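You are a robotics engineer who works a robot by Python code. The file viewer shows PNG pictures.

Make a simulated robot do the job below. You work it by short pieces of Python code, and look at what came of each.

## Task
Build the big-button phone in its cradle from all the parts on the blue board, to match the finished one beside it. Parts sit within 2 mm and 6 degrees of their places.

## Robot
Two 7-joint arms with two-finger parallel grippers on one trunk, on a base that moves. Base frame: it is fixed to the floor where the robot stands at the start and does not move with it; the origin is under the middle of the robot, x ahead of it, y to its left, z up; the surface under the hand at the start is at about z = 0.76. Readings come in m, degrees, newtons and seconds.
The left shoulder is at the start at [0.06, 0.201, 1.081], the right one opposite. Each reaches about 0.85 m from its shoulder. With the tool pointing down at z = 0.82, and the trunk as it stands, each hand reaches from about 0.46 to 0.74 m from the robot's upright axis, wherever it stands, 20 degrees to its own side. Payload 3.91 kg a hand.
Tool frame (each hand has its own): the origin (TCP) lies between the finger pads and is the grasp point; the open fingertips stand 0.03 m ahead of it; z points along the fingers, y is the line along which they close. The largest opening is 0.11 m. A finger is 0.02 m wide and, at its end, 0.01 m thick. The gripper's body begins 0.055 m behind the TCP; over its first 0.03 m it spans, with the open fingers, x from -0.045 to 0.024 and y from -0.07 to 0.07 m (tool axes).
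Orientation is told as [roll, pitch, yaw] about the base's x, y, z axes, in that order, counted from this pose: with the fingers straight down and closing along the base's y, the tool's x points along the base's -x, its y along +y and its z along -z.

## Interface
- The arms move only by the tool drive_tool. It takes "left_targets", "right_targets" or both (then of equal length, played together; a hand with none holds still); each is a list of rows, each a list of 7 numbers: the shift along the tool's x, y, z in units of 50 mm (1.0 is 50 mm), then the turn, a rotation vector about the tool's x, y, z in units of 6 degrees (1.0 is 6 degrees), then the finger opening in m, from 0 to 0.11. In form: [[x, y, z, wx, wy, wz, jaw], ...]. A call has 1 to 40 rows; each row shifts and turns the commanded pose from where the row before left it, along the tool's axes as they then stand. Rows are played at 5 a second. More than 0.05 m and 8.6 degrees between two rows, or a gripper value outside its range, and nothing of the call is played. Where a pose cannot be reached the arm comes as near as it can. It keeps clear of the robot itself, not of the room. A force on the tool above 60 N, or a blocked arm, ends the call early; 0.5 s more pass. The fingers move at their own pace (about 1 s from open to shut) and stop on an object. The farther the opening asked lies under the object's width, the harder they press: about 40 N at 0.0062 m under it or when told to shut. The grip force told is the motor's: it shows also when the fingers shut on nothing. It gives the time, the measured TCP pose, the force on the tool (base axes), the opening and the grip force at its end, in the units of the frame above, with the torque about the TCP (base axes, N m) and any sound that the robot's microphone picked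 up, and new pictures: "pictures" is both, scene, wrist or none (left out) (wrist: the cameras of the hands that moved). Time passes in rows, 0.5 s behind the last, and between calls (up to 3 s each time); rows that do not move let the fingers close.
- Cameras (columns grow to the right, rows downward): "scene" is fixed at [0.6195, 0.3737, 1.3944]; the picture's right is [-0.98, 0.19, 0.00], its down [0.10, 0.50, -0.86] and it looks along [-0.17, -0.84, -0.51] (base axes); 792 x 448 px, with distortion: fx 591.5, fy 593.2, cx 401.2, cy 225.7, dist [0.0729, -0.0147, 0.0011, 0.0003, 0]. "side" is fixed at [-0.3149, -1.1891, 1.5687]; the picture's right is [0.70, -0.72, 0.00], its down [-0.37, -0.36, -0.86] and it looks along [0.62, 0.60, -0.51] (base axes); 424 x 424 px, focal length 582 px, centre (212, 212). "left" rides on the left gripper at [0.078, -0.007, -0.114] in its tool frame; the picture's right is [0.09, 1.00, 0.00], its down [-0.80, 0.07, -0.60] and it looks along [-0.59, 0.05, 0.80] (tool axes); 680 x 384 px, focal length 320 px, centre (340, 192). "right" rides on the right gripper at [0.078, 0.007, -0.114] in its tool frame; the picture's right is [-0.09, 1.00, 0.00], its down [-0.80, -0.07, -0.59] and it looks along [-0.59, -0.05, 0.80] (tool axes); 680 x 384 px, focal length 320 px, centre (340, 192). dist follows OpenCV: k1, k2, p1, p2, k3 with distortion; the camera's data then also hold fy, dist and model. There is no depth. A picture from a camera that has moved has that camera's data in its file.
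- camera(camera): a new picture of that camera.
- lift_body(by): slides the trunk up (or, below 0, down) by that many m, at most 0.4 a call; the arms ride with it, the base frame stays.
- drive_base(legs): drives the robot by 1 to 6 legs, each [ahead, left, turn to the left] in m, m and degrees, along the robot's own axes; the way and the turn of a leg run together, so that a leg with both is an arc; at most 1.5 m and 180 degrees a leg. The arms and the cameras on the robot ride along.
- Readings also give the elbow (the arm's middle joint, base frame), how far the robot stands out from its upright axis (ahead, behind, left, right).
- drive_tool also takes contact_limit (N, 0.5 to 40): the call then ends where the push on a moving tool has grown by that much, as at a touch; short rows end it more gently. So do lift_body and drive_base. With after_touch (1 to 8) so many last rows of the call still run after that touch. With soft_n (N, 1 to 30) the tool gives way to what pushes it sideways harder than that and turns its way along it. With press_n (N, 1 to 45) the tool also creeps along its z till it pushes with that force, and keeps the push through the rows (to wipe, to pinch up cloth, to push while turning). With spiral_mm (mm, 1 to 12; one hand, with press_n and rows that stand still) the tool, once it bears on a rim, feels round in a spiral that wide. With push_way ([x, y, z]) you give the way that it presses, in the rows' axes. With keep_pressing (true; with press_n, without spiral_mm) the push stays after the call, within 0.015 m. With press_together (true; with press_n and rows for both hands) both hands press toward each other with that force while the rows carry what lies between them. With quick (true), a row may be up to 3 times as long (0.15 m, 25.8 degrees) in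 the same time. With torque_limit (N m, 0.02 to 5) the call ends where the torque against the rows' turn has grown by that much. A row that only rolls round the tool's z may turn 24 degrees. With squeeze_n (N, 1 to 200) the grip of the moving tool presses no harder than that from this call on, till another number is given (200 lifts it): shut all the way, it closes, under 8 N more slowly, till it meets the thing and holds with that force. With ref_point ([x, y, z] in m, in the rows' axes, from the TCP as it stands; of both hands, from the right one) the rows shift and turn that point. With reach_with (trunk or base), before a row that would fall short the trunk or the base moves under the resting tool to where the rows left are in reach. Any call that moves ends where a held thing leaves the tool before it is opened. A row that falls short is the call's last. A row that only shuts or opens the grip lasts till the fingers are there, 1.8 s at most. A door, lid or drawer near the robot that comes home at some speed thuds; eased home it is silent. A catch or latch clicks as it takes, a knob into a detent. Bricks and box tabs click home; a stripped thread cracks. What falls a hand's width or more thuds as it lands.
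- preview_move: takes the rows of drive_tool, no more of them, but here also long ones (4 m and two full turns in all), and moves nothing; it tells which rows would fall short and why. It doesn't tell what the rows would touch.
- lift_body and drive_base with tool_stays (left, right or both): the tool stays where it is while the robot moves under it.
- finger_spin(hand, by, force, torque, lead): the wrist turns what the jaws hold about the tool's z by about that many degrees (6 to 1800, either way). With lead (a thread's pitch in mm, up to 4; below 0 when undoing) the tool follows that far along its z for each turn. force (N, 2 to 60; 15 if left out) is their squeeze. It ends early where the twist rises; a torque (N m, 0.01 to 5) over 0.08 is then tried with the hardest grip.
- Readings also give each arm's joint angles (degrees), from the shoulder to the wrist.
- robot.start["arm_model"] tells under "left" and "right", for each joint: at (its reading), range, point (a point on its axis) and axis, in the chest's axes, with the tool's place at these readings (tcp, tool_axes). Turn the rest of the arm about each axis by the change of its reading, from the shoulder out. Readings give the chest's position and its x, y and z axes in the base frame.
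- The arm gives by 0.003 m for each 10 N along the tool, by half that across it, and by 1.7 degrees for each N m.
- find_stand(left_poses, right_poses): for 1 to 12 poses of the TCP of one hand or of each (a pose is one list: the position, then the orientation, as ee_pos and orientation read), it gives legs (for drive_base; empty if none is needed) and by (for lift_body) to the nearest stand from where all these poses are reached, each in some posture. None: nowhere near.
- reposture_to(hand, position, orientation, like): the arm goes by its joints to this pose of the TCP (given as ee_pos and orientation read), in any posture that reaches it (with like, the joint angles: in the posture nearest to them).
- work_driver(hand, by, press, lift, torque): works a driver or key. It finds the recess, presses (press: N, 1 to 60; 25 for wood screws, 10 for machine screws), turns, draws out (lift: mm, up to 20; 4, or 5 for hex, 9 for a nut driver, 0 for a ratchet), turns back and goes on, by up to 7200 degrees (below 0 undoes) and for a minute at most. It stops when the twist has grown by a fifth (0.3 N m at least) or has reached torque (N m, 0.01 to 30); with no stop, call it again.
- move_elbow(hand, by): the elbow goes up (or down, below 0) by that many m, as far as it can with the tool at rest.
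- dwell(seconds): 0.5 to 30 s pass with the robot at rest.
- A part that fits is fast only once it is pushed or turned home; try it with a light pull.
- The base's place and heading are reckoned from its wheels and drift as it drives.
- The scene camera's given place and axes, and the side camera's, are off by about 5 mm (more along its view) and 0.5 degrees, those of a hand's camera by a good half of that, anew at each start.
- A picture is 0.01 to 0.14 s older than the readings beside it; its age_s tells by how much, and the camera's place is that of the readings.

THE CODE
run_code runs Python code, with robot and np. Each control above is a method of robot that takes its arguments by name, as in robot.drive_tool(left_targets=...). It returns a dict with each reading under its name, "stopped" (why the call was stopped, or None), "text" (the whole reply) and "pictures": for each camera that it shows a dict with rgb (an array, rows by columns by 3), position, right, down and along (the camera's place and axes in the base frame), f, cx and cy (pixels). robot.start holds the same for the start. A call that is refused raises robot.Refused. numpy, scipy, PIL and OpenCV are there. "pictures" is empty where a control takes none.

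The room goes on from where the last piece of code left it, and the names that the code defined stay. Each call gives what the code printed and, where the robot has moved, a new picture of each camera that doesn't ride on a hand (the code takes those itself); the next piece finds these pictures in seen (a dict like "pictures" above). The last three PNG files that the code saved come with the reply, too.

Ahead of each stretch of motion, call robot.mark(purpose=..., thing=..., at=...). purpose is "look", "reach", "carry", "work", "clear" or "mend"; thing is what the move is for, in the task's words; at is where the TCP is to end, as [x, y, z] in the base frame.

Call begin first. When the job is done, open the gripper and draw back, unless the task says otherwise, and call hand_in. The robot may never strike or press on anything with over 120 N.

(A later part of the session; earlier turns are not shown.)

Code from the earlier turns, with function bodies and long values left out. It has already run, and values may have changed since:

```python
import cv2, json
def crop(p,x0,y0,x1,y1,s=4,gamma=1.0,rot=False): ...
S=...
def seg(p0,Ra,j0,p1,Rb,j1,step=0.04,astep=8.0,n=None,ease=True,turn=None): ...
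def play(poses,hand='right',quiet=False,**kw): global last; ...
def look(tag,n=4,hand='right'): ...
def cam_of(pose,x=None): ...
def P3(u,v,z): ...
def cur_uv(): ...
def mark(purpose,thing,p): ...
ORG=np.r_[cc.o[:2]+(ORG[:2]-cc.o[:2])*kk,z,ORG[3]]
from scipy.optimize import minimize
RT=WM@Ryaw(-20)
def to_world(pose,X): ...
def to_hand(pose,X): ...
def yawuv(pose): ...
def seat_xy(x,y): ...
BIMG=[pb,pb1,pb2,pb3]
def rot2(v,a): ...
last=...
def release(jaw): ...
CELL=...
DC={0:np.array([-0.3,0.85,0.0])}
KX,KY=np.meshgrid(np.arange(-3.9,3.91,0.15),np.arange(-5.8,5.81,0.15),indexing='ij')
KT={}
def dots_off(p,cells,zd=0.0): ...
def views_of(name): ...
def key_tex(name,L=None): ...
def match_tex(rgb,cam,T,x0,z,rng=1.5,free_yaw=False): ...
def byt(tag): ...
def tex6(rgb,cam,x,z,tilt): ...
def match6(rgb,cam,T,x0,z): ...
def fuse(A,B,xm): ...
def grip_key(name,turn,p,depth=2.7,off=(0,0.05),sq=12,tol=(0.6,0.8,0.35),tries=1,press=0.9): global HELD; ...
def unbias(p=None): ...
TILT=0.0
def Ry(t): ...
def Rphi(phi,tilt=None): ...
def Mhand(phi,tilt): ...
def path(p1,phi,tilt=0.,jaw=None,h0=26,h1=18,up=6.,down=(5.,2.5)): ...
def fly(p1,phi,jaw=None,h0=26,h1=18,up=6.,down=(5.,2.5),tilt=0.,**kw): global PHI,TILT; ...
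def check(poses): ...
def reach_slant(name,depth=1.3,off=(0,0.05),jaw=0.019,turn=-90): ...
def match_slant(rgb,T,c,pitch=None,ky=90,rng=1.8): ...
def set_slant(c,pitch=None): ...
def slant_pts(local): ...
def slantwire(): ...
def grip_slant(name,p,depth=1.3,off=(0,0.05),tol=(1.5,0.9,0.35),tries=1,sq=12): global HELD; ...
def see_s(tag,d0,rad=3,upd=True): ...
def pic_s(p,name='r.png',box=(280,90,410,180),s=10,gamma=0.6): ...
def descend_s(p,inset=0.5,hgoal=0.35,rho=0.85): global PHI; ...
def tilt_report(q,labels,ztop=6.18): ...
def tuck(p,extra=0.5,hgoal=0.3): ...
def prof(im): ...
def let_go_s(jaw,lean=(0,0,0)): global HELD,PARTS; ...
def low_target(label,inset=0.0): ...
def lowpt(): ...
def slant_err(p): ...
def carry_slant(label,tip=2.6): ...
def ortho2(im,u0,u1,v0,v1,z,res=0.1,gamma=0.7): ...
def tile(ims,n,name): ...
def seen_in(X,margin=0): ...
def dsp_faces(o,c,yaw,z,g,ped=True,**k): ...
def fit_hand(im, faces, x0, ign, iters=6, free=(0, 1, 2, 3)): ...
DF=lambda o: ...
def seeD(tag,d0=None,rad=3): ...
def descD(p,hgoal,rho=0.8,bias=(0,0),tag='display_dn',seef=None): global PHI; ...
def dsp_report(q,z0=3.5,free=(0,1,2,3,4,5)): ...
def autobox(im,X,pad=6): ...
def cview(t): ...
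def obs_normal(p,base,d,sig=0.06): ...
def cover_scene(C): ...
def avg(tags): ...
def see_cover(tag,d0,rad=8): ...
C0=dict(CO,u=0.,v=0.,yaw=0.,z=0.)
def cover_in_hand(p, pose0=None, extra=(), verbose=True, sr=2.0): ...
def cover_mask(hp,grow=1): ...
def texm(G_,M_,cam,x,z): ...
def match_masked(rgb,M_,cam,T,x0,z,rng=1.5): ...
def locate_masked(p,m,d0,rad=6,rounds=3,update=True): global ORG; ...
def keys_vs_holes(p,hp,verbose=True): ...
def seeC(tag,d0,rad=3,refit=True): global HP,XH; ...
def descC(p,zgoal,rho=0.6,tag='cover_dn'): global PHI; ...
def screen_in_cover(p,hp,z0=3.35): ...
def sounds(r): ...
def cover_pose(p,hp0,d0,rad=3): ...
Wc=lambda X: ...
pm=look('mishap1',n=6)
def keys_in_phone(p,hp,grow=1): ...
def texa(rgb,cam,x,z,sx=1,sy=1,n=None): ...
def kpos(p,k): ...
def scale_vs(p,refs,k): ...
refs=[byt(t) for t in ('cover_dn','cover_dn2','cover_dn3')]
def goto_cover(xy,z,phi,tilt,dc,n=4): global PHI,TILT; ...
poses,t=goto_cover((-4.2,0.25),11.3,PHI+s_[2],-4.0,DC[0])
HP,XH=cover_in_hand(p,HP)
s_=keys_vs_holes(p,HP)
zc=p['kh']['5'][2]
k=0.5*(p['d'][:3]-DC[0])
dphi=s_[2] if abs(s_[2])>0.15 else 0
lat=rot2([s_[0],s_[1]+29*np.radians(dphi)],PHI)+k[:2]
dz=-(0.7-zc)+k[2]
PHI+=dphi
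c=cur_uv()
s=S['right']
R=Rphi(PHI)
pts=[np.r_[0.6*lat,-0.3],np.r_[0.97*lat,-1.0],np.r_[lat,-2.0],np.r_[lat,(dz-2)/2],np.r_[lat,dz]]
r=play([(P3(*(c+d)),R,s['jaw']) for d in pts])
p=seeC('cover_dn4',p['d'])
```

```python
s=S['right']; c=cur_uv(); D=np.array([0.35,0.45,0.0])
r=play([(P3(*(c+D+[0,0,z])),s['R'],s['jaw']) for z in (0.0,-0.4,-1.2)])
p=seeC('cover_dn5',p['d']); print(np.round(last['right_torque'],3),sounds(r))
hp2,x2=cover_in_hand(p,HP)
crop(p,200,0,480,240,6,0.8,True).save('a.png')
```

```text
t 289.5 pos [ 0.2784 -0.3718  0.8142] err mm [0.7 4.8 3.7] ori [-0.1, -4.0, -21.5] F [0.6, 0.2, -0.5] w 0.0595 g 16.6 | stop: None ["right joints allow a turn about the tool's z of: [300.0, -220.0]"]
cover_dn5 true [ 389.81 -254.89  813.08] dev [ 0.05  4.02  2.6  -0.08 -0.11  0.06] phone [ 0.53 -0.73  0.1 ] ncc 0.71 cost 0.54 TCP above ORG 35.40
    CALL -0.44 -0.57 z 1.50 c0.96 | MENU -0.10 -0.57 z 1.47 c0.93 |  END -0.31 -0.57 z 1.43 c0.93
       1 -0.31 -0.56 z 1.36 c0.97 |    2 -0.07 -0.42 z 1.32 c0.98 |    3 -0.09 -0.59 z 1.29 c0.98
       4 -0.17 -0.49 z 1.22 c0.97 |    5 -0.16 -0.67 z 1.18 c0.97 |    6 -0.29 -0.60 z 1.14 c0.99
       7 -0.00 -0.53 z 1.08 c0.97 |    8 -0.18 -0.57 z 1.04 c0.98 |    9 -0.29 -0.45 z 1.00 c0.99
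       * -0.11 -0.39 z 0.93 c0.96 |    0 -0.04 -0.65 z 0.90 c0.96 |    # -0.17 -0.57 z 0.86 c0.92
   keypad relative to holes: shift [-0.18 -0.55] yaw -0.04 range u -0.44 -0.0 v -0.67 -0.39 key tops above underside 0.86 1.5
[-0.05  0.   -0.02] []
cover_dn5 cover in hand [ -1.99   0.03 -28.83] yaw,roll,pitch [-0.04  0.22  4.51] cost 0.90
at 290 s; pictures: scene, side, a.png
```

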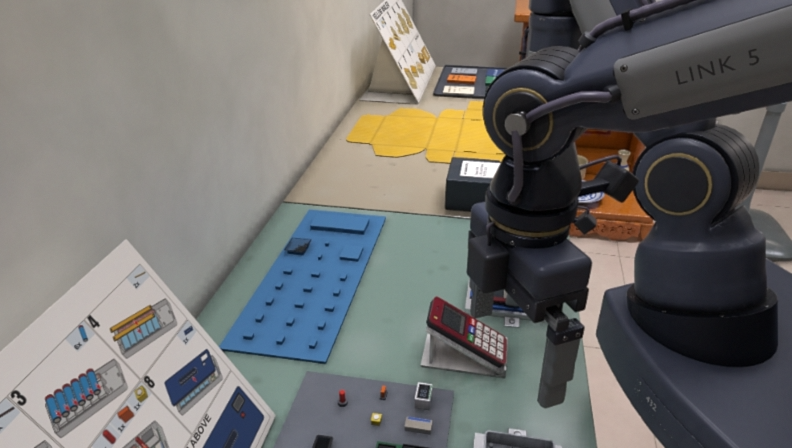

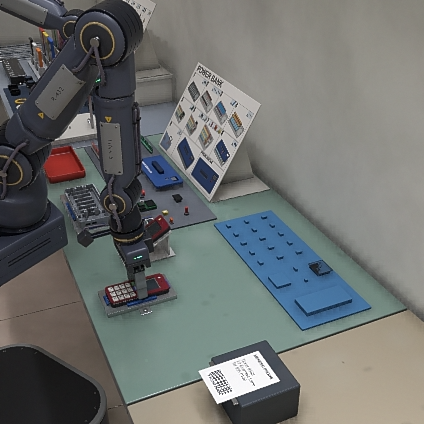

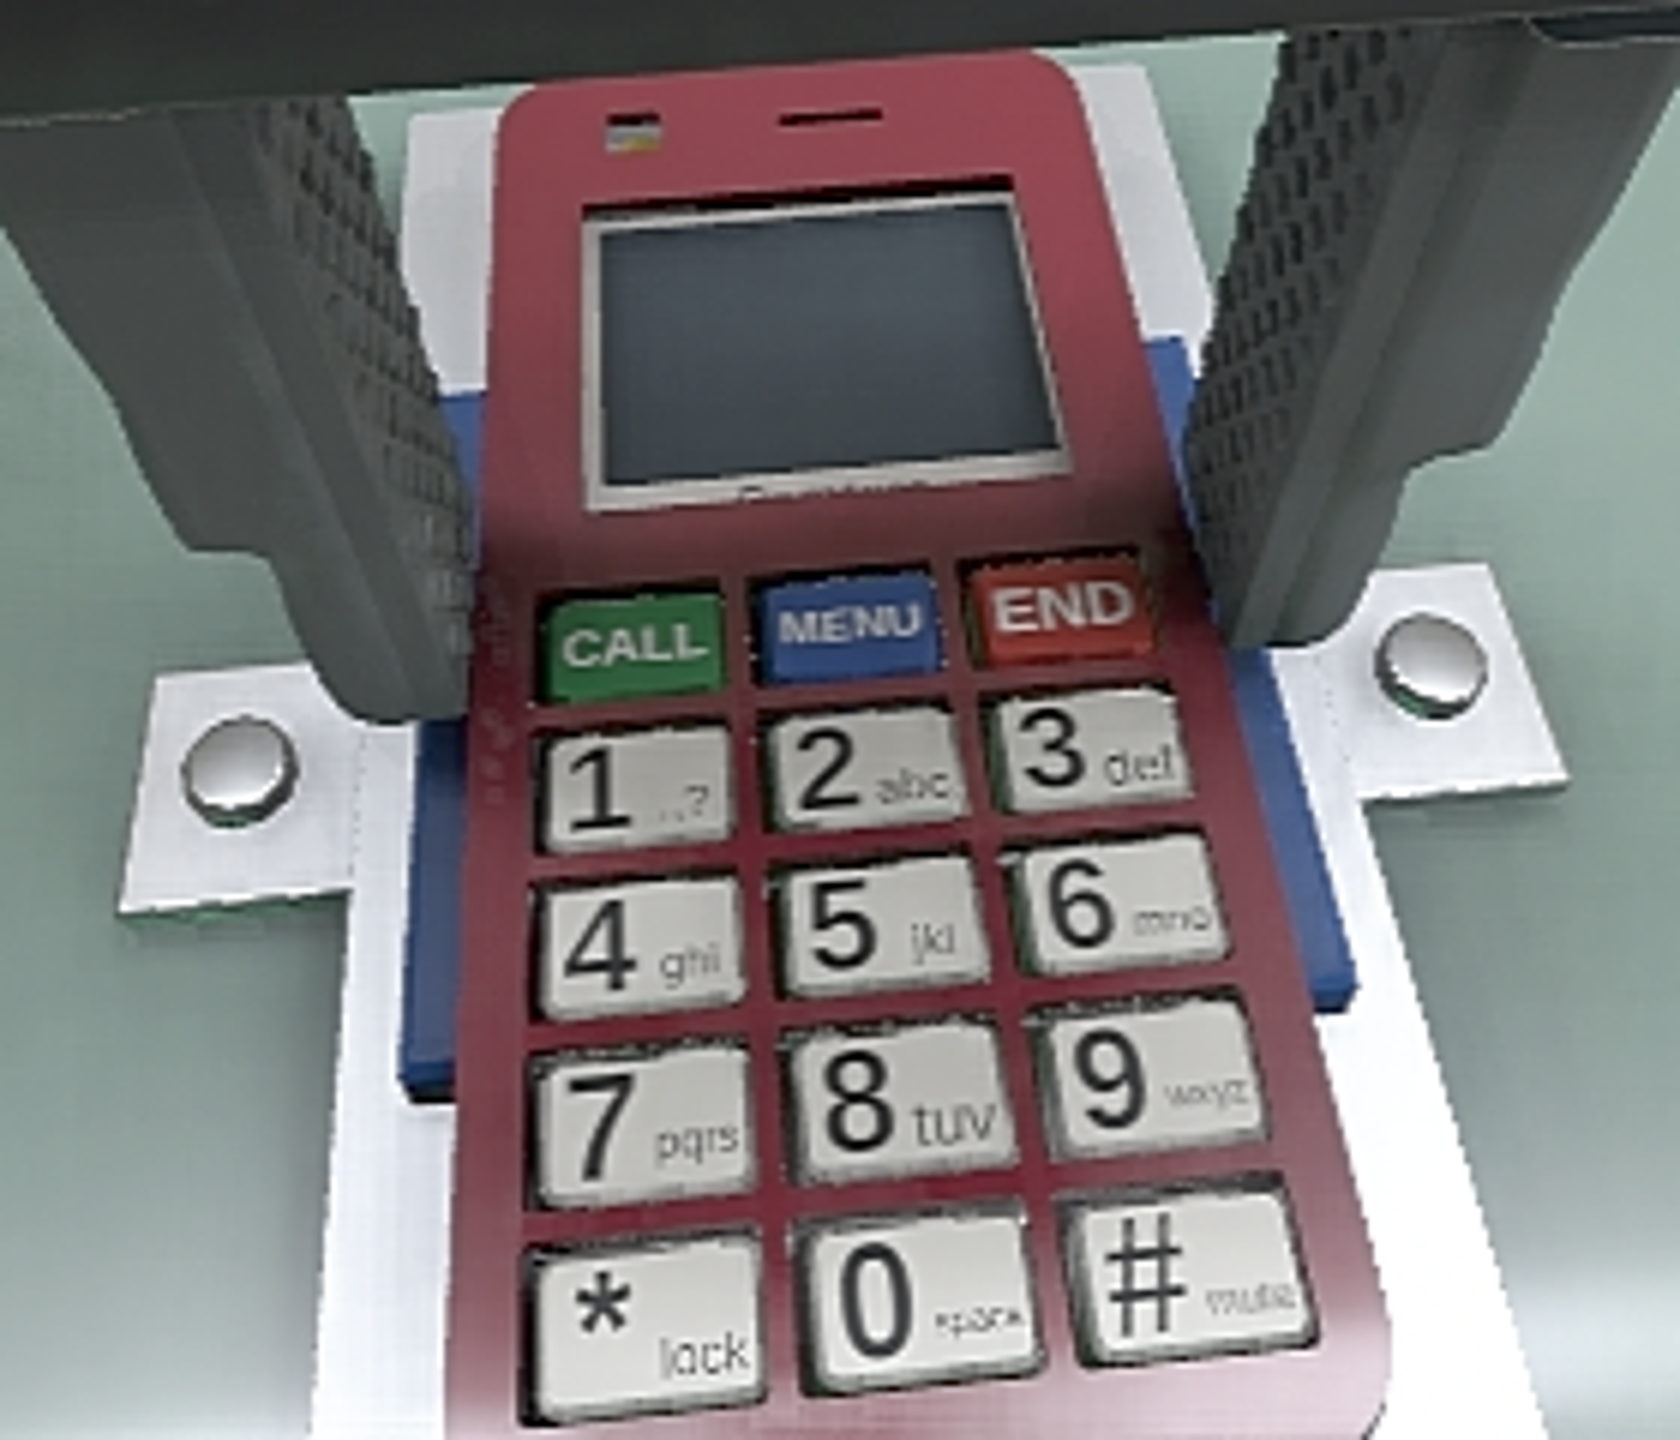

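```python
s=S['right']; c=cur_uv(); D=np.array([-0.05,-0.5,0.0])
r=play([(P3(*(c+D+[0,0,z])),s['R'],s['jaw']) for z in (-0.3,-0.9,-1.4)])
p=seeC('cover_dn6',p['d']); print(np.round(last['right_torque'],3),sounds(r))
hp2,x2=cover_in_hand(p,HP); screen_in_cover(p,HP)
crop(p,200,0,480,240,6,0.8,True).save('a.png')
```

```text
t 290.2 pos [ 0.2777 -0.3739  0.8119] err mm [0.2 3.2 2.8] ori [0.0, -4.0, -21.4] F [-0.7, 1.2, 0.8] w 0.0595 g 17.0 | stop: None ["right joints allow a turn about the tool's z of: [300.0, -220.0]"]
cover_dn6 true [ 389.84 -255.57  811.72] dev [ 0.13  3.84  2.63 -0.04  0.04  0.09] phone [ 0.55 -0.68  0.03] ncc 0.64 cost 0.53 TCP above ORG 34.03
    CALL -0.46  0.12 z 2.85 c0.96 | MENU -0.16  0.14 z 2.83 c0.94 |  END -0.37  0.11 z 2.80 c0.94
       1 -0.33  0.13 z 2.70 c0.98 |    2 -0.10  0.25 z 2.68 c0.98 |    3 -0.13  0.09 z 2.65 c0.97
       4 -0.18  0.22 z 2.55 c0.97 |    5 -0.20  0.04 z 2.53 c0.96 |    6 -0.35  0.10 z 2.50 c0.99
       7 -0.03  0.19 z 2.41 c0.96 |    8 -0.22  0.14 z 2.38 c0.98 |    9 -0.34  0.25 z 2.35 c0.98
       * -0.14  0.34 z 2.25 c0.96 |    0 -0.07  0.07 z 2.23 c0.95 |    # -0.24  0.16 z 2.20 c0.91
   keypad relative to holes: shift [-0.22  0.16] yaw -0.08 range u -0.46 -0.03 v 0.04 0.34 key tops above underside 2.2 2.85
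[ 0.06 -0.02  0.01] []
cover_dn6 cover in hand [ -2.01   0.04 -28.89] yaw,roll,pitch [-0.02  0.29  3.8 ] cost 1.00
cover_dn6 display centre in cover frame [27.45  0.   -1.52] expected 27.88 0.18 | in phone [-0.07  0.21] yaw 0.09
at 290 s; pictures: scene, side, a.png
```

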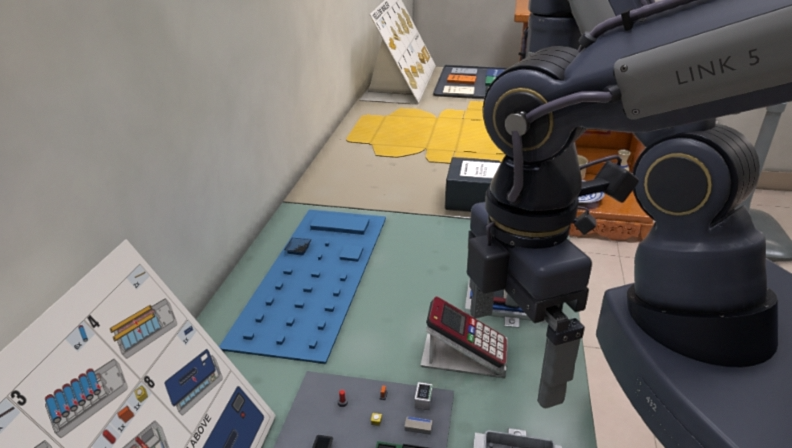

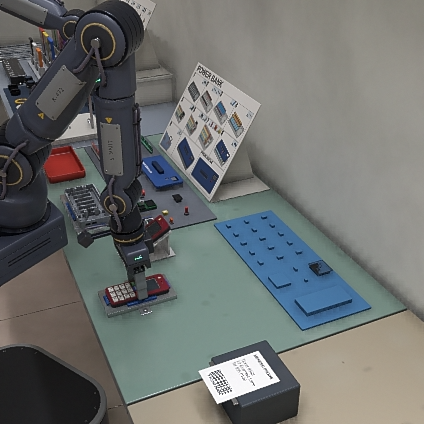

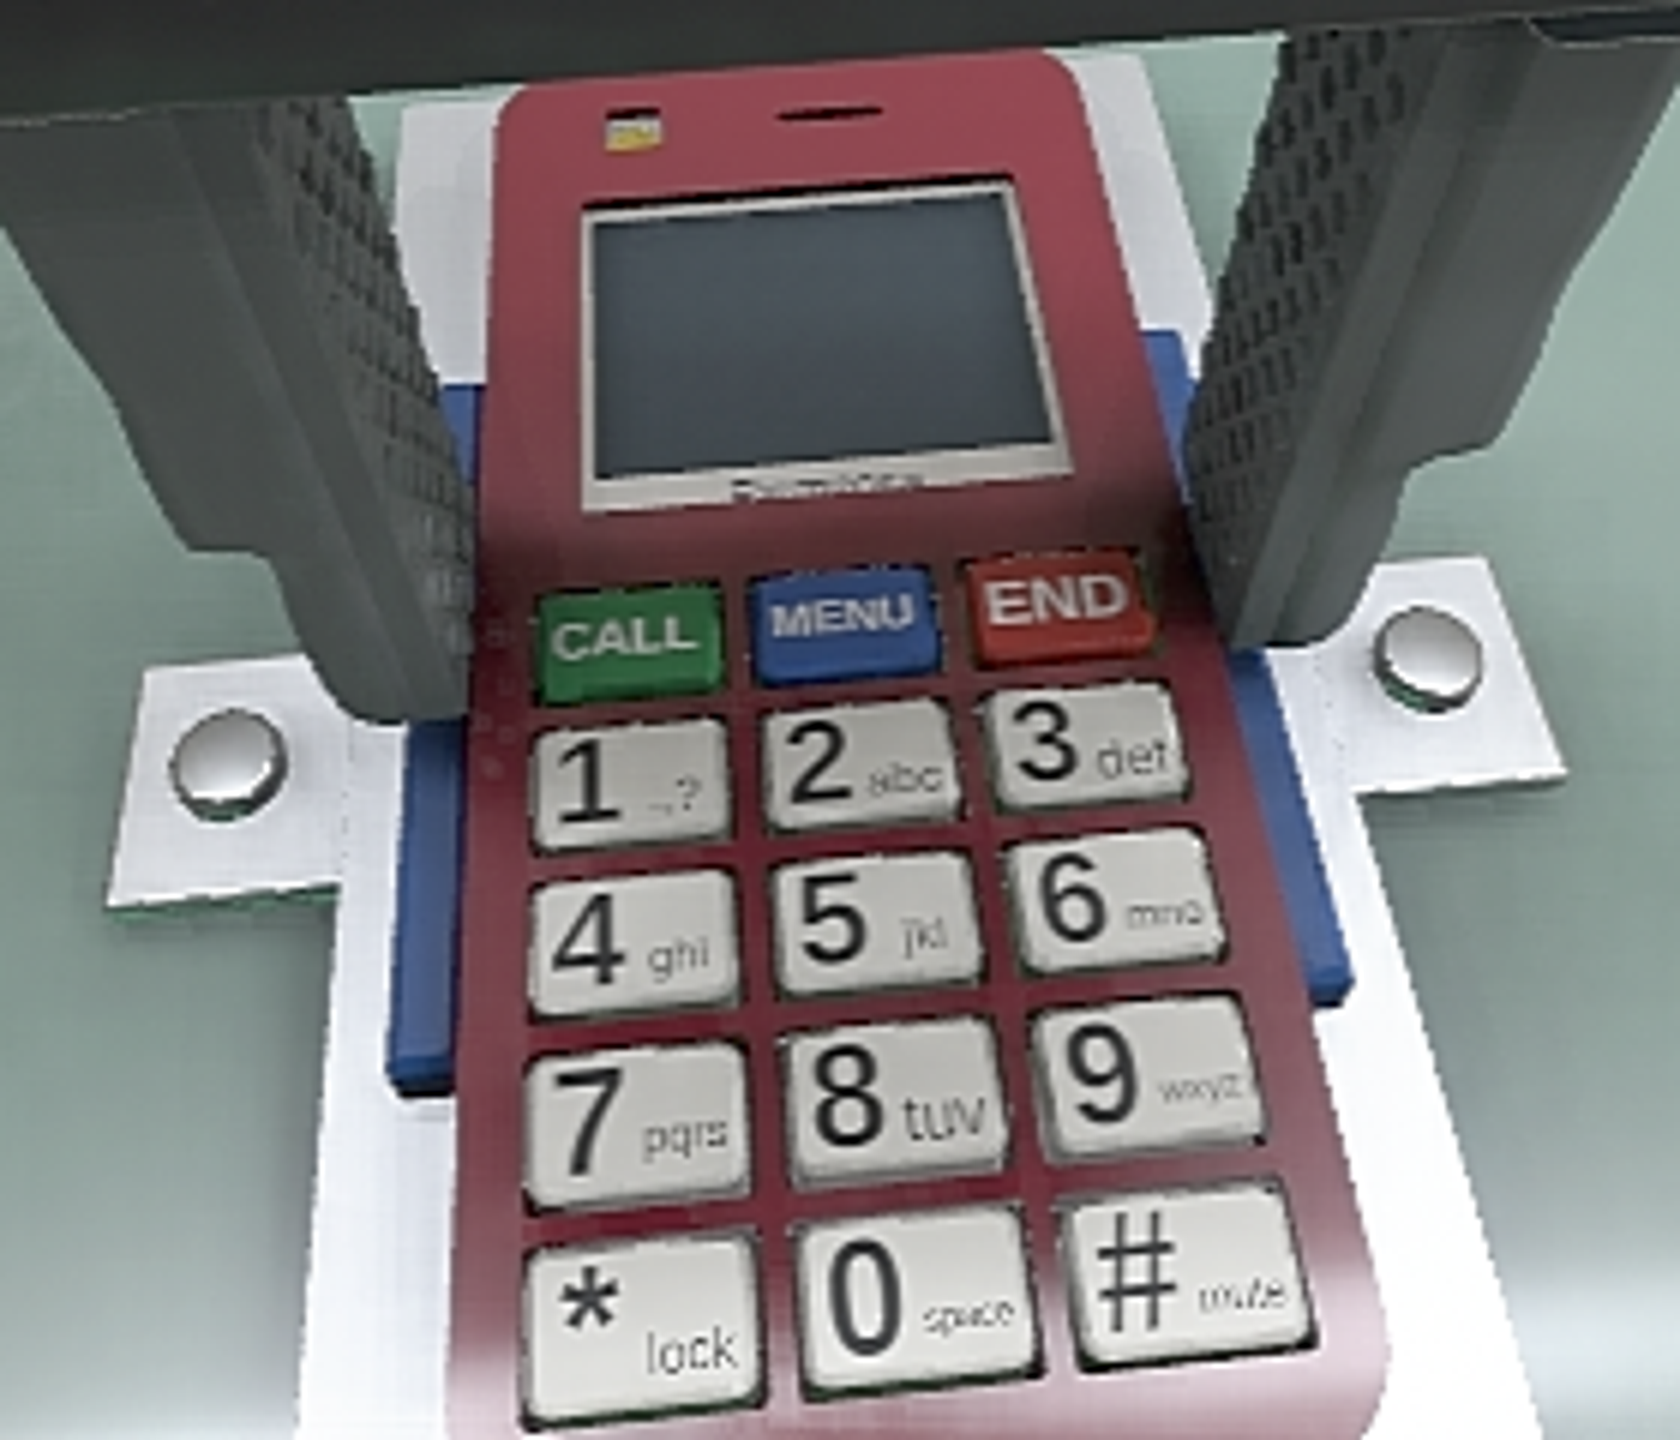

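```python
mark('clear','front cover',P3(*(cur_uv()+[0,0,6])))
r=release(0.065)
q=look('cover_rel2'); hq=cover_pose(q,HP,p['d']); keys_vs_holes(q,hq); screen_in_cover(q,hq)
crop(q,200,0,480,240,6,0.8,True).save('a.png')
```

```text
t 291.1 pos [ 0.2784 -0.3728  0.8124] err mm [0.9 4.3 3.3] ori [-0.1, -4.0, -21.2] F [-0.3, 0.5, -0.1] w 0.0655 g 0.0 | stop: None ["right joints allow a turn about the tool's z of: [300.0, -220.0]", 'heard: snap']
cover_rel2 true [ 389.77 -255.52  811.26] dev [ 0.06  3.89  2.18 -0.05 -0.09  0.09] phone [ 0.56 -0.73 -0.04] ncc 0.65 cost 0.44 TCP above ORG 33.58
cover_rel2 cover in hand [ -2.21   0.11 -28.84] yaw,roll,pitch [-0.05  0.27  3.67] cost 0.63
   cover top above ORG: near-left 4.35 near-right 4.35 far-left 4.94 far-right 4.94 centre in phone [28.37  0.49]
    CALL -0.15  0.07 z 3.43 c0.97 | MENU  0.18  0.07 z 3.43 c0.91 |  END -0.02  0.05 z 3.43 c0.95
       1 -0.04  0.09 z 3.49 c0.98 |    2  0.19  0.20 z 3.49 c0.97 |    3  0.16  0.03 z 3.49 c0.97
       4  0.02  0.15 z 3.56 c0.97 |    5  0.06 -0.03 z 3.56 c0.96 |    6 -0.04  0.02 z 3.56 c0.98
       7  0.23  0.11 z 3.62 c0.95 |    8  0.04  0.07 z 3.62 c0.97 |    9 -0.06  0.17 z 3.62 c0.98
       *  0.10  0.24 z 3.68 c0.96 |    0  0.17 -0.02 z 3.68 c0.96 |    #  0.03  0.06 z 3.69 c0.91
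   keypad relative to holes: shift [0.06 0.08] yaw -0.03 range u -0.15 0.23 v -0.03 0.24 key tops above underside 3.43 3.69
cover_rel2 display centre in cover frame [27.74  0.02 -1.45] expected 27.88 0.18 | in phone [-0.09  0.43] yaw 0.06
at 291 s; pictures: scene, side, a.png
```

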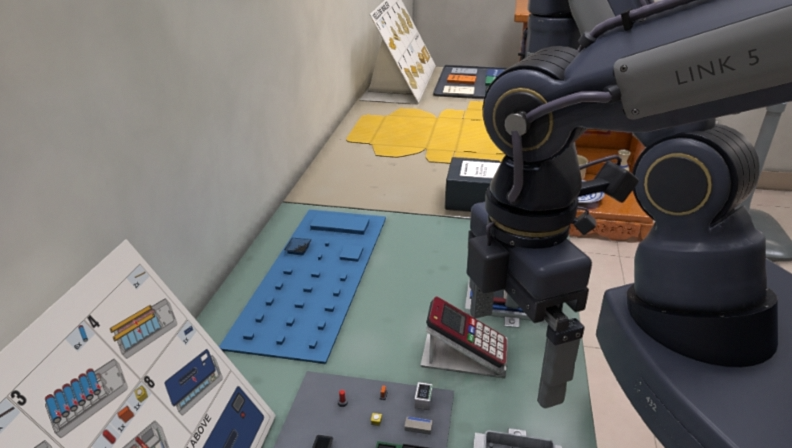

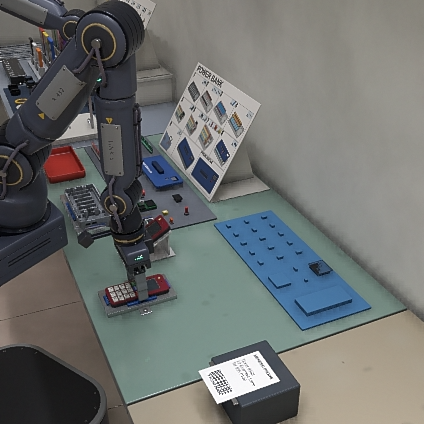

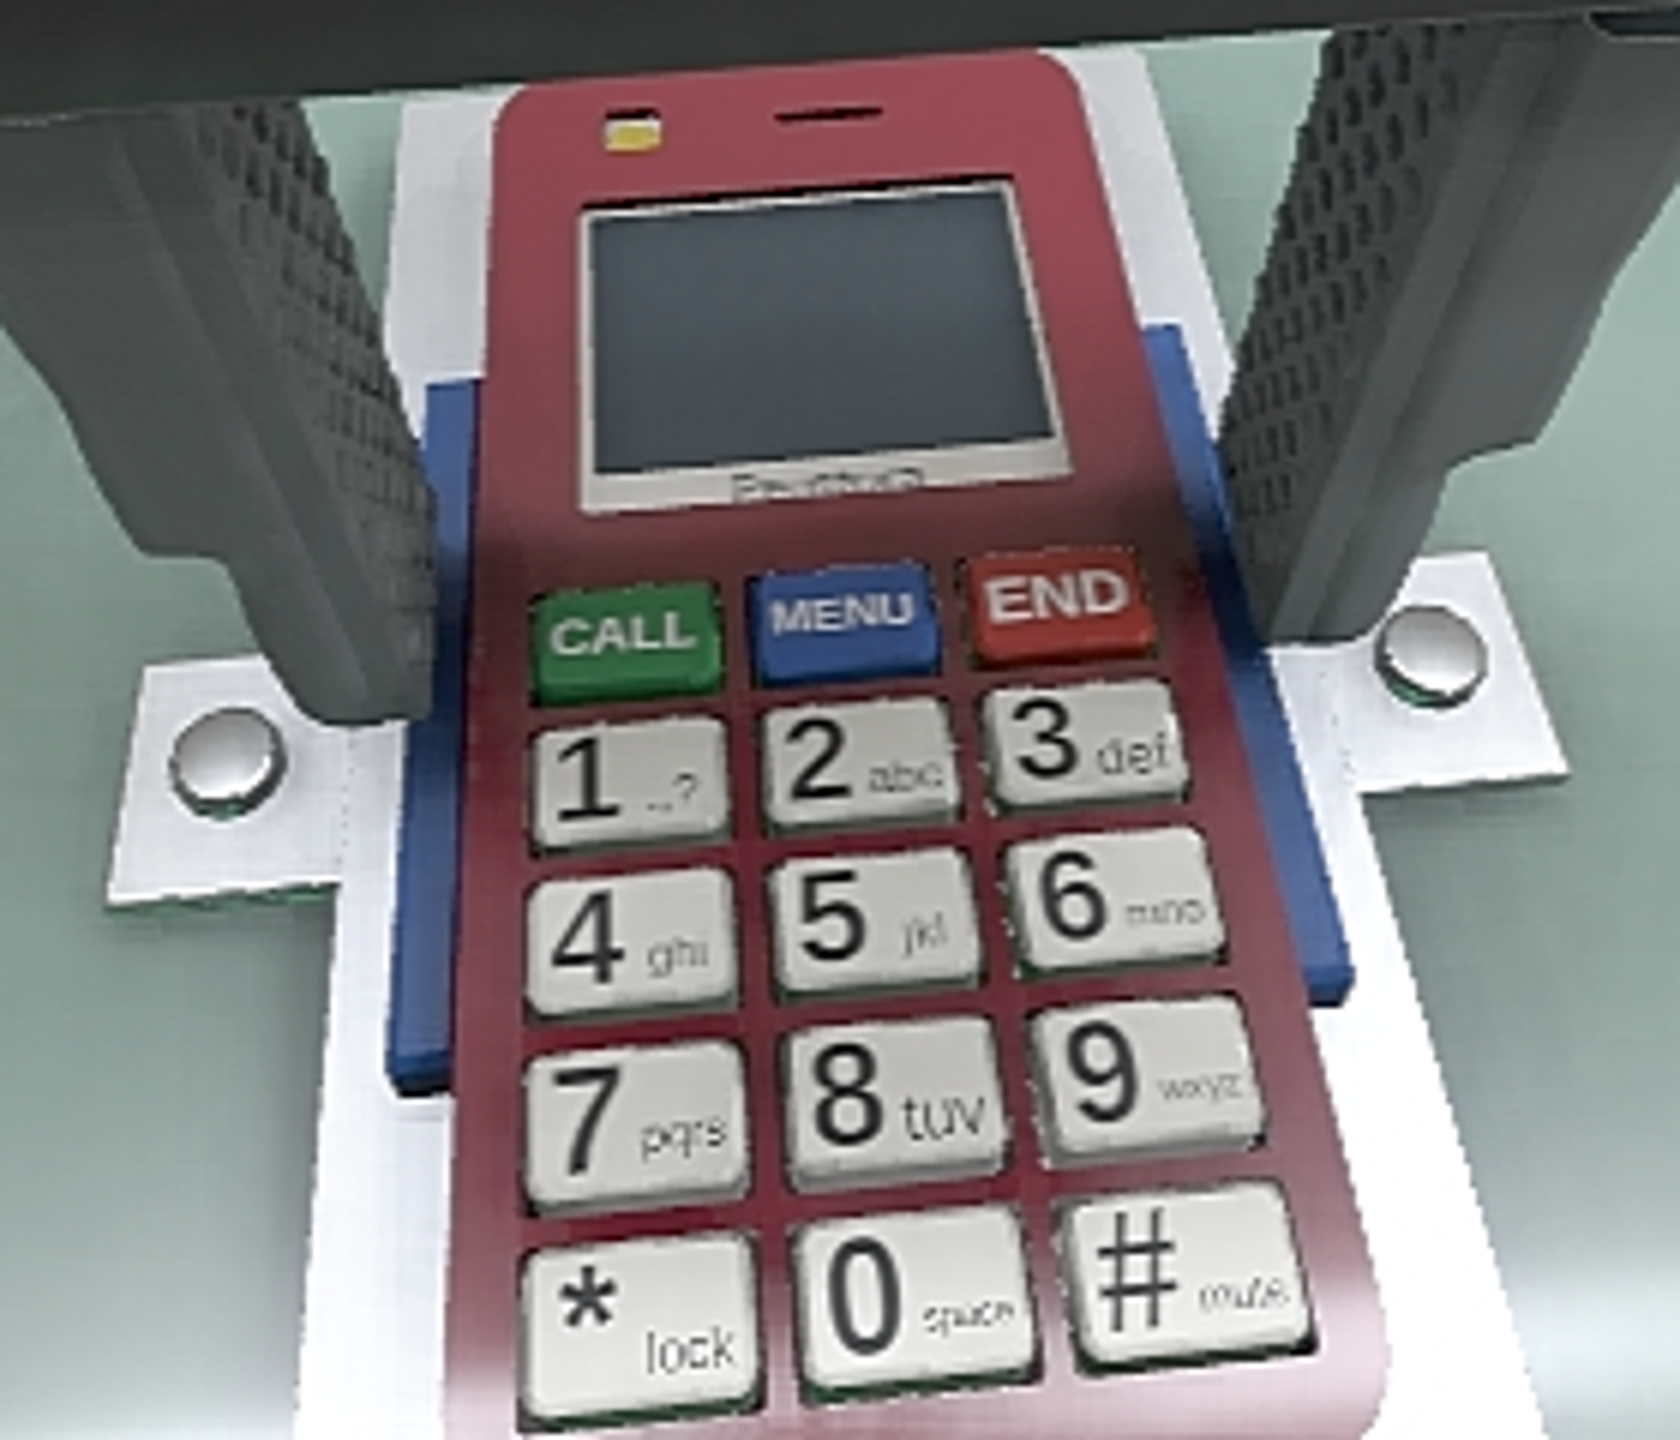

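```python
Wc=lambda X:to_world(q['pose'],to_hand(hq,X))
DC[0]=np.array([-0.1,3.6,2.2])
pp=Wc([13.0,0,0]); pp[2]=ORG[2]+4.7+29.15
mark('work','front cover',P3(*pp))
s=S['right']; c=cur_uv(); g=pp-DC[0]; print(c,g)
PHI=PHI-0.05
pts=[(c+[0,0,3.5],-4.0,0.065),(np.r_[c[:2]+0.3*(g-c)[:2],g[2]+4.8],-2.8,0.065),(np.r_[c[:2]+0.75*(g-c)[:2],g[2]+5.0],-1.0,0.065),(g+[0,0,4.5],0.,0.065),(g+[0,0,4.5],0.,0.049)]
r=play([(P3(*x),Rphi(PHI,t),j) for x,t,j in pts]); TILT=0.; print(sounds(r))
p=look('cover_press1'); hp1=cover_pose(p,(np.array([13.,0,33.6]),RT.copy()),DC[0],rad=6)
crop(p,200,0,480,240,6,0.8,True).save('a.png')
```

```text
[ 389.71027459 -259.41387278  809.08315665] [ 402.65597749 -259.4572278   809.33437253]
t 293.8 pos [ 0.2888 -0.3796  0.8164] err mm [-0.8  1.9  2.6] ori [0.0, 0.2, -21.5] F [-0.3, 0.3, -0.9] w 0.0502 g 0.1 | stop: None ["right joints allow a turn about the tool's z of: [290.0, -210.0]"]
[]
cover_press1 true [ 402.33 -256.74  816.15] dev [-0.32  2.71  2.32  0.04 -0.21 -0.06] phone [ 0.78 -0.25 -0.2 ] ncc 0.66 cost 0.48 TCP above ORG 38.47
cover_press1 cover in hand [-12.71   0.79 -34.05] yaw,roll,pitch [ 0.    0.15 -0.53] cost 0.69
   cover top above ORG: near-left 4.16 near-right 4.00 far-left 4.88 far-right 4.72 centre in phone [28.14 -0.02]
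at 294 s; pictures: scene, side, a.png
```

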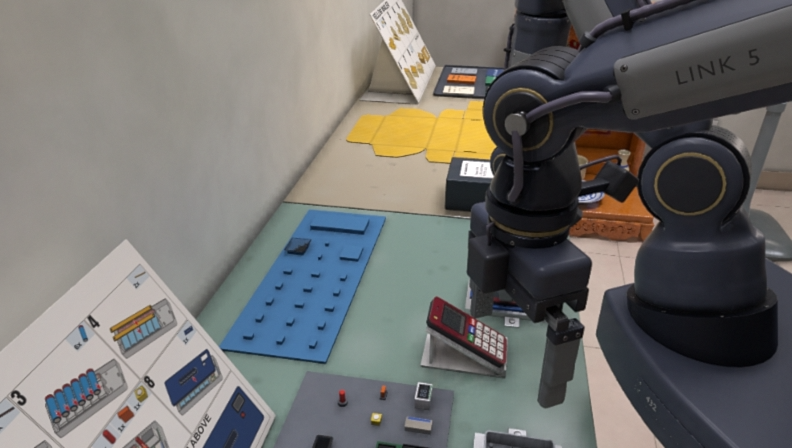

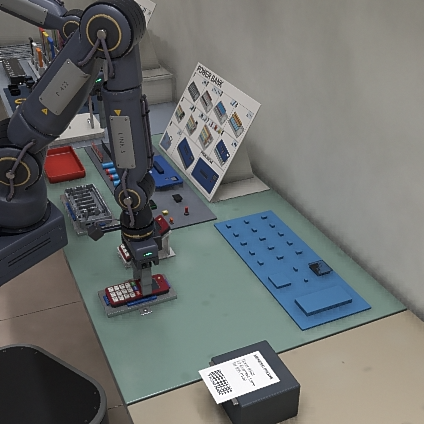

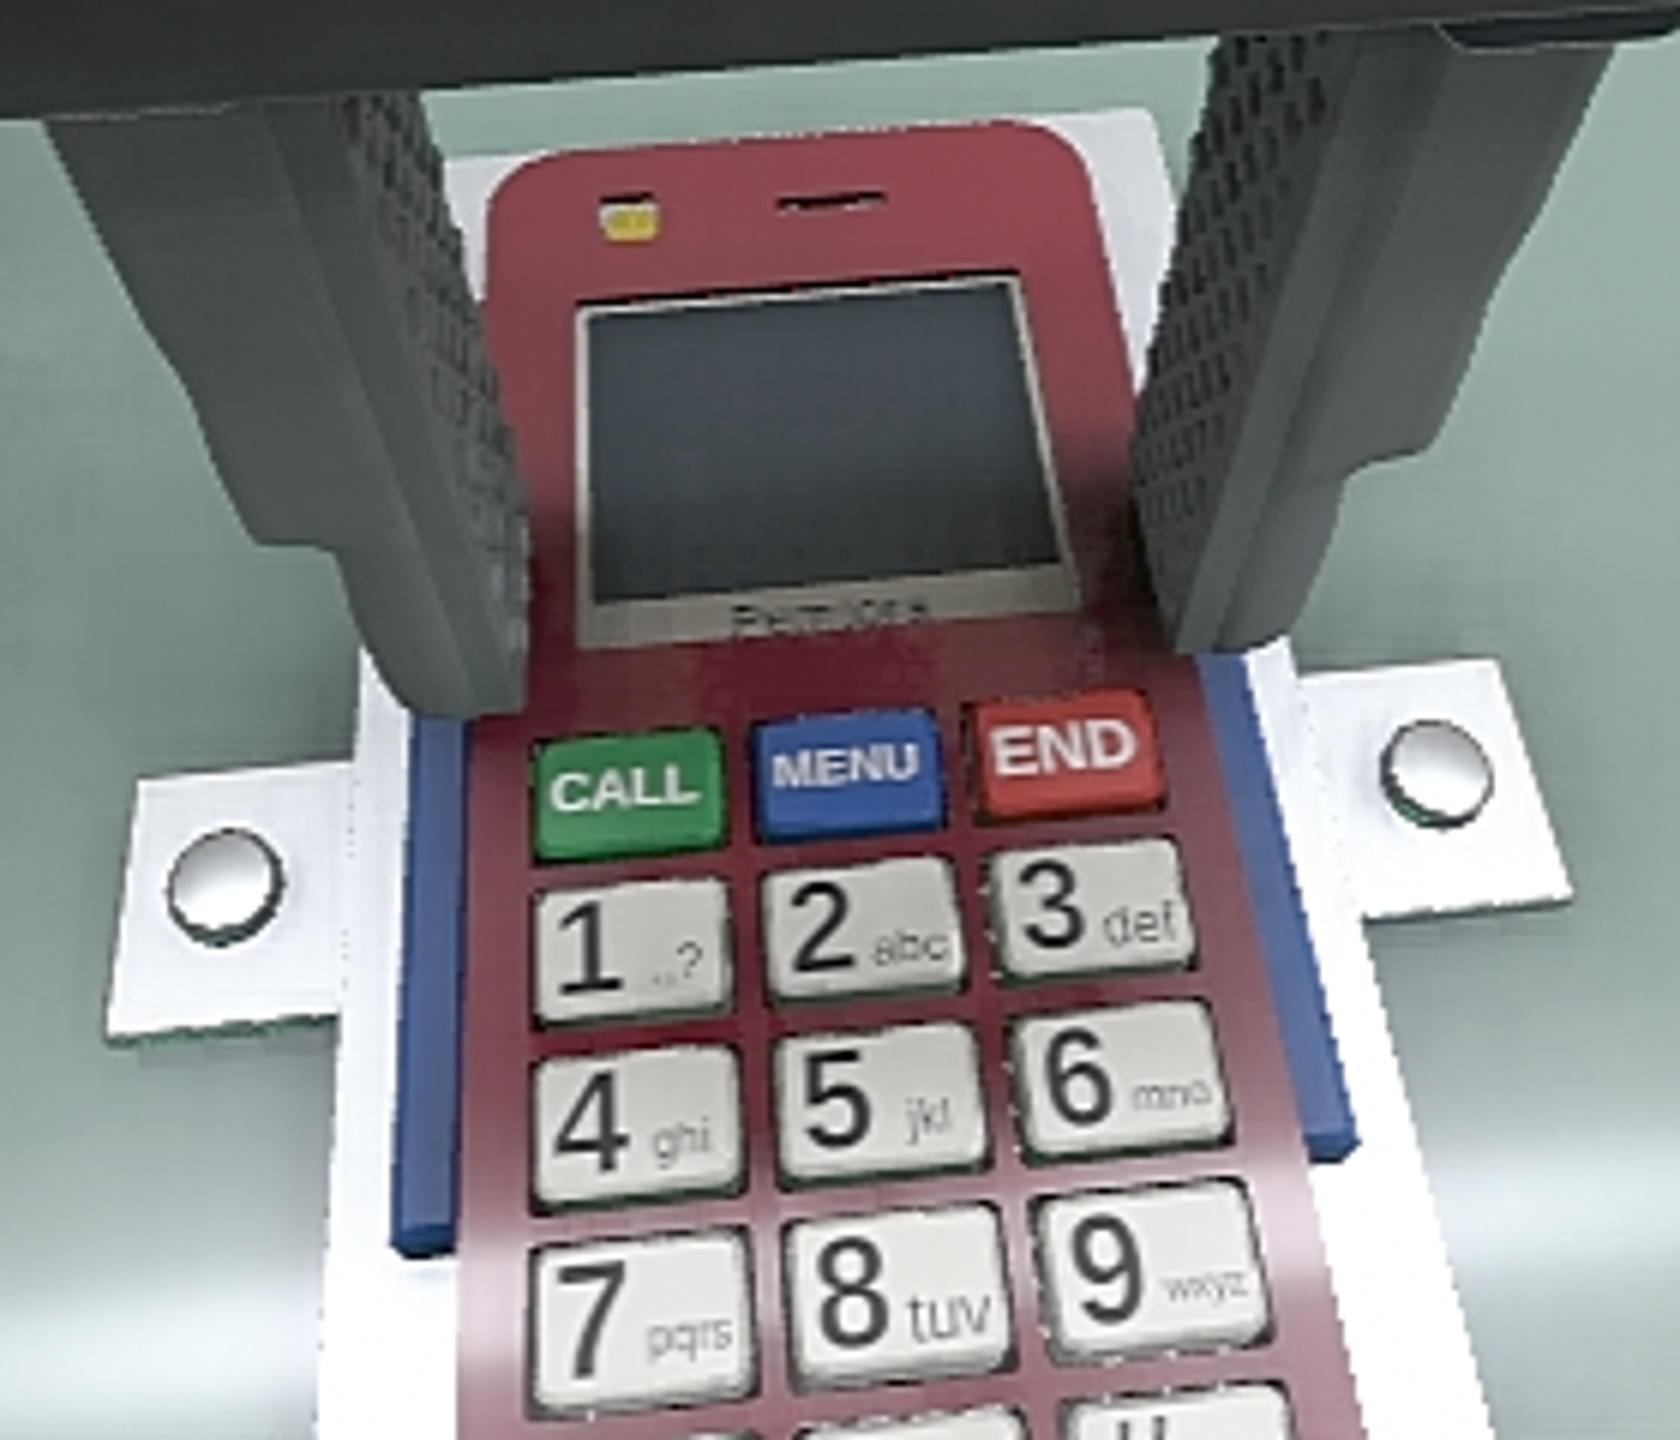

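```python
s=S['right']; c=cur_uv()
r=play([(P3(*(c+[0.3,0.3,z])),s['R'],s['jaw']) for z in (-3,-5,-7.2,-9.5,-11.5,-11.5)]); print(sounds(r),np.round(r['right_torque'],3))
p=look('cover_press2'); hp2=cover_pose(p,(np.array([13.,0,29.2]),RT.copy()),DC[0]+[0,0,6.5],rad=6); keys_vs_holes(p,hp2)
crop(p,200,0,480,240,6,0.8,True).save('a.png')
```

```text
t 295.3 pos [ 0.29   -0.3782  0.8128] err mm [-0.   3.1 10.5] ori [-0.1, 0.1, -21.5] F [1.0, 1.9, 26.6] w 0.0512 g 8.1 | stop: None ["right joints allow a turn about the tool's z of: [360.0, -300.0]"]
[] [ 0.06  0.02 -0.03]
cover_press2 true [ 402.5  -255.44  811.63] dev [-0.46  3.72  9.29  0.   -0.12  0.04] phone [ 1.32 -0.74  0.01] ncc 0.66 cost 0.45 TCP above ORG 33.94
cover_press2 cover in hand [-12.89  -0.38 -29.54] yaw,roll,pitch [ 0.05  0.27 -0.28] cost 0.64
   cover top above ORG: near-left 4.32 near-right 4.14 far-left 4.69 far-right 4.51 centre in phone [27.6   0.46]
code216:18: RuntimeWarning: invalid value encountered in scalar divide
  g=f(g,1.5)-f(g,12); t=T-f(T,12); g=g-(g*m).sum()/m.sum(); t=t-(t*m).sum()/m.sum()
    CALL -0.20  0.07 z 3.60 c0.96 | MENU  0.07  0.12 z 3.66 c0.91 |  END -0.15  0.12 z 3.71 c0.94
       1 -0.09  0.03 z 3.64 c0.97 |    2  0.15  0.22 z 3.70 c0.98 |    3  0.10  0.09 z 3.75 c0.96
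       4  0.05  0.13 z 3.68 c0.97 |    5  0.05 -0.03 z 3.74 c0.96 |    6 -0.12  0.05 z 3.79 c0.99
       7  0.22  0.08 z 3.72 c0.97 |    8  0.05  0.04 z 3.78 c0.98 |    9 -0.07  0.18 z 3.83 c0.99
       * -0.62 -1.79 z 3.77 cnan |    0  0.33 -0.32 z 3.82 c0.63 |    #  0.34  0.03 z 3.87 c0.92
   keypad relative to holes: shift [0.03 0.08] yaw 0.04 range u -0.2 0.34 v -0.03 0.22 key tops above underside 3.6 3.87
at 295 s; pictures: scene, side, a.png
```

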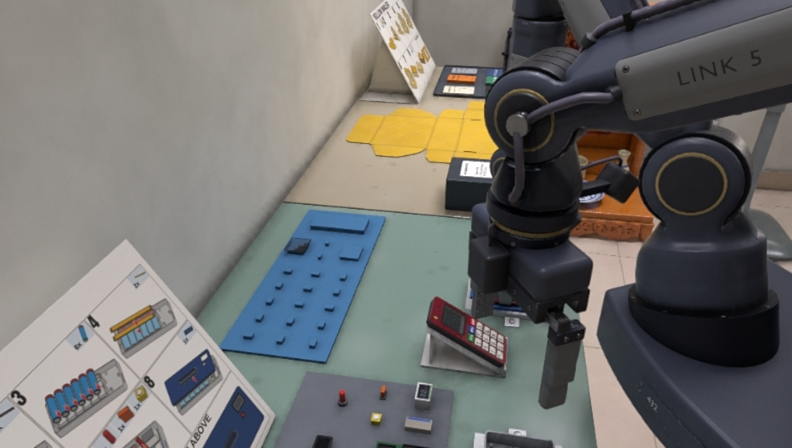

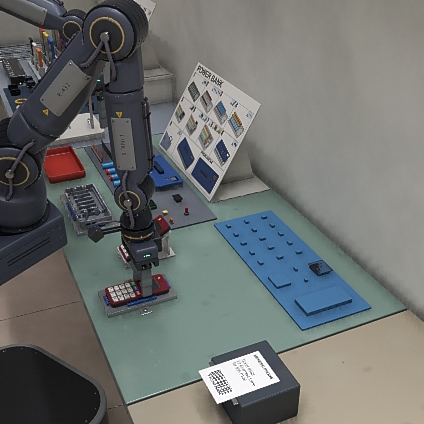

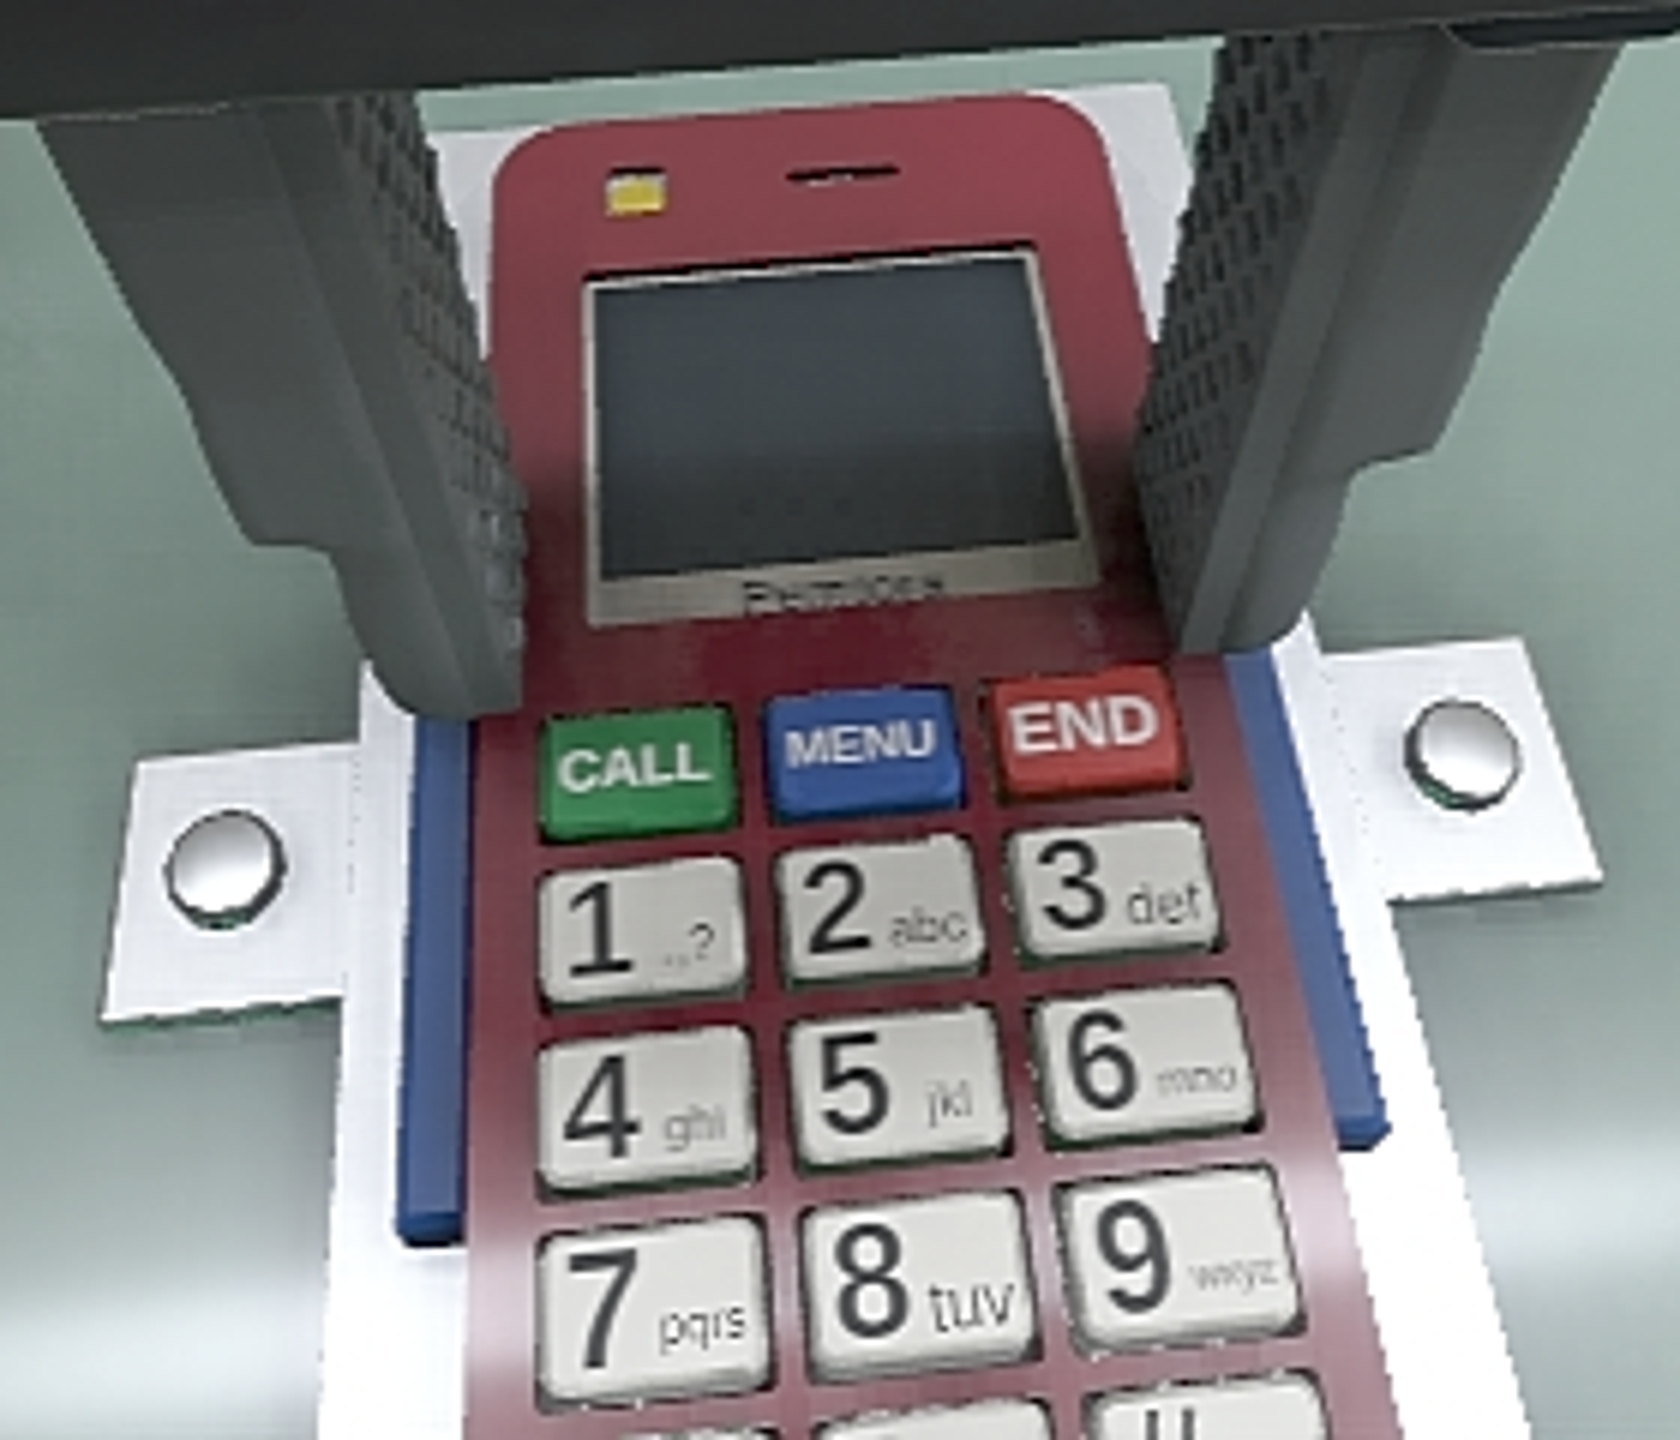

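```python
XL=[[796+a,-355+b,z] for a in (-28,28) for b in (-28,28) for z in (765,776)]
ims=[]
for t in ['9_at','9_held','8_at','board0','7_at','0_at','END_at']:
    L=[i for i in BIMG if i['tag']==t]
    if L: print(t,autobox(L[-1],XL),round(yawuv(L[-1]['pose'])))
def bim(t): return [i for i in BIMG if i['tag']==t][-1]
b=autobox(bim('9_at'),XL); crop(bim('9_at'),*b,11,0.6,True).save('a.png')
tile([ortho2(bim(t),765,830,-387,-322,774.0,res=0.1) for t in ('9_at','8_at','board0')],3,'b.png')
```

```text
9_at (97, 96, 263, 210) -1
9_held (97, 96, 263, 210) -1
8_at (0, 202, 105, 292) -2
board0 (241, 124, 340, 211) 0
7_at (169, 0, 381, -80) 89
0_at (393, 200, 504, 290) -91
END_at (322, 283, 408, 350) -92
at 295 s; pictures: a.png, b.png
```

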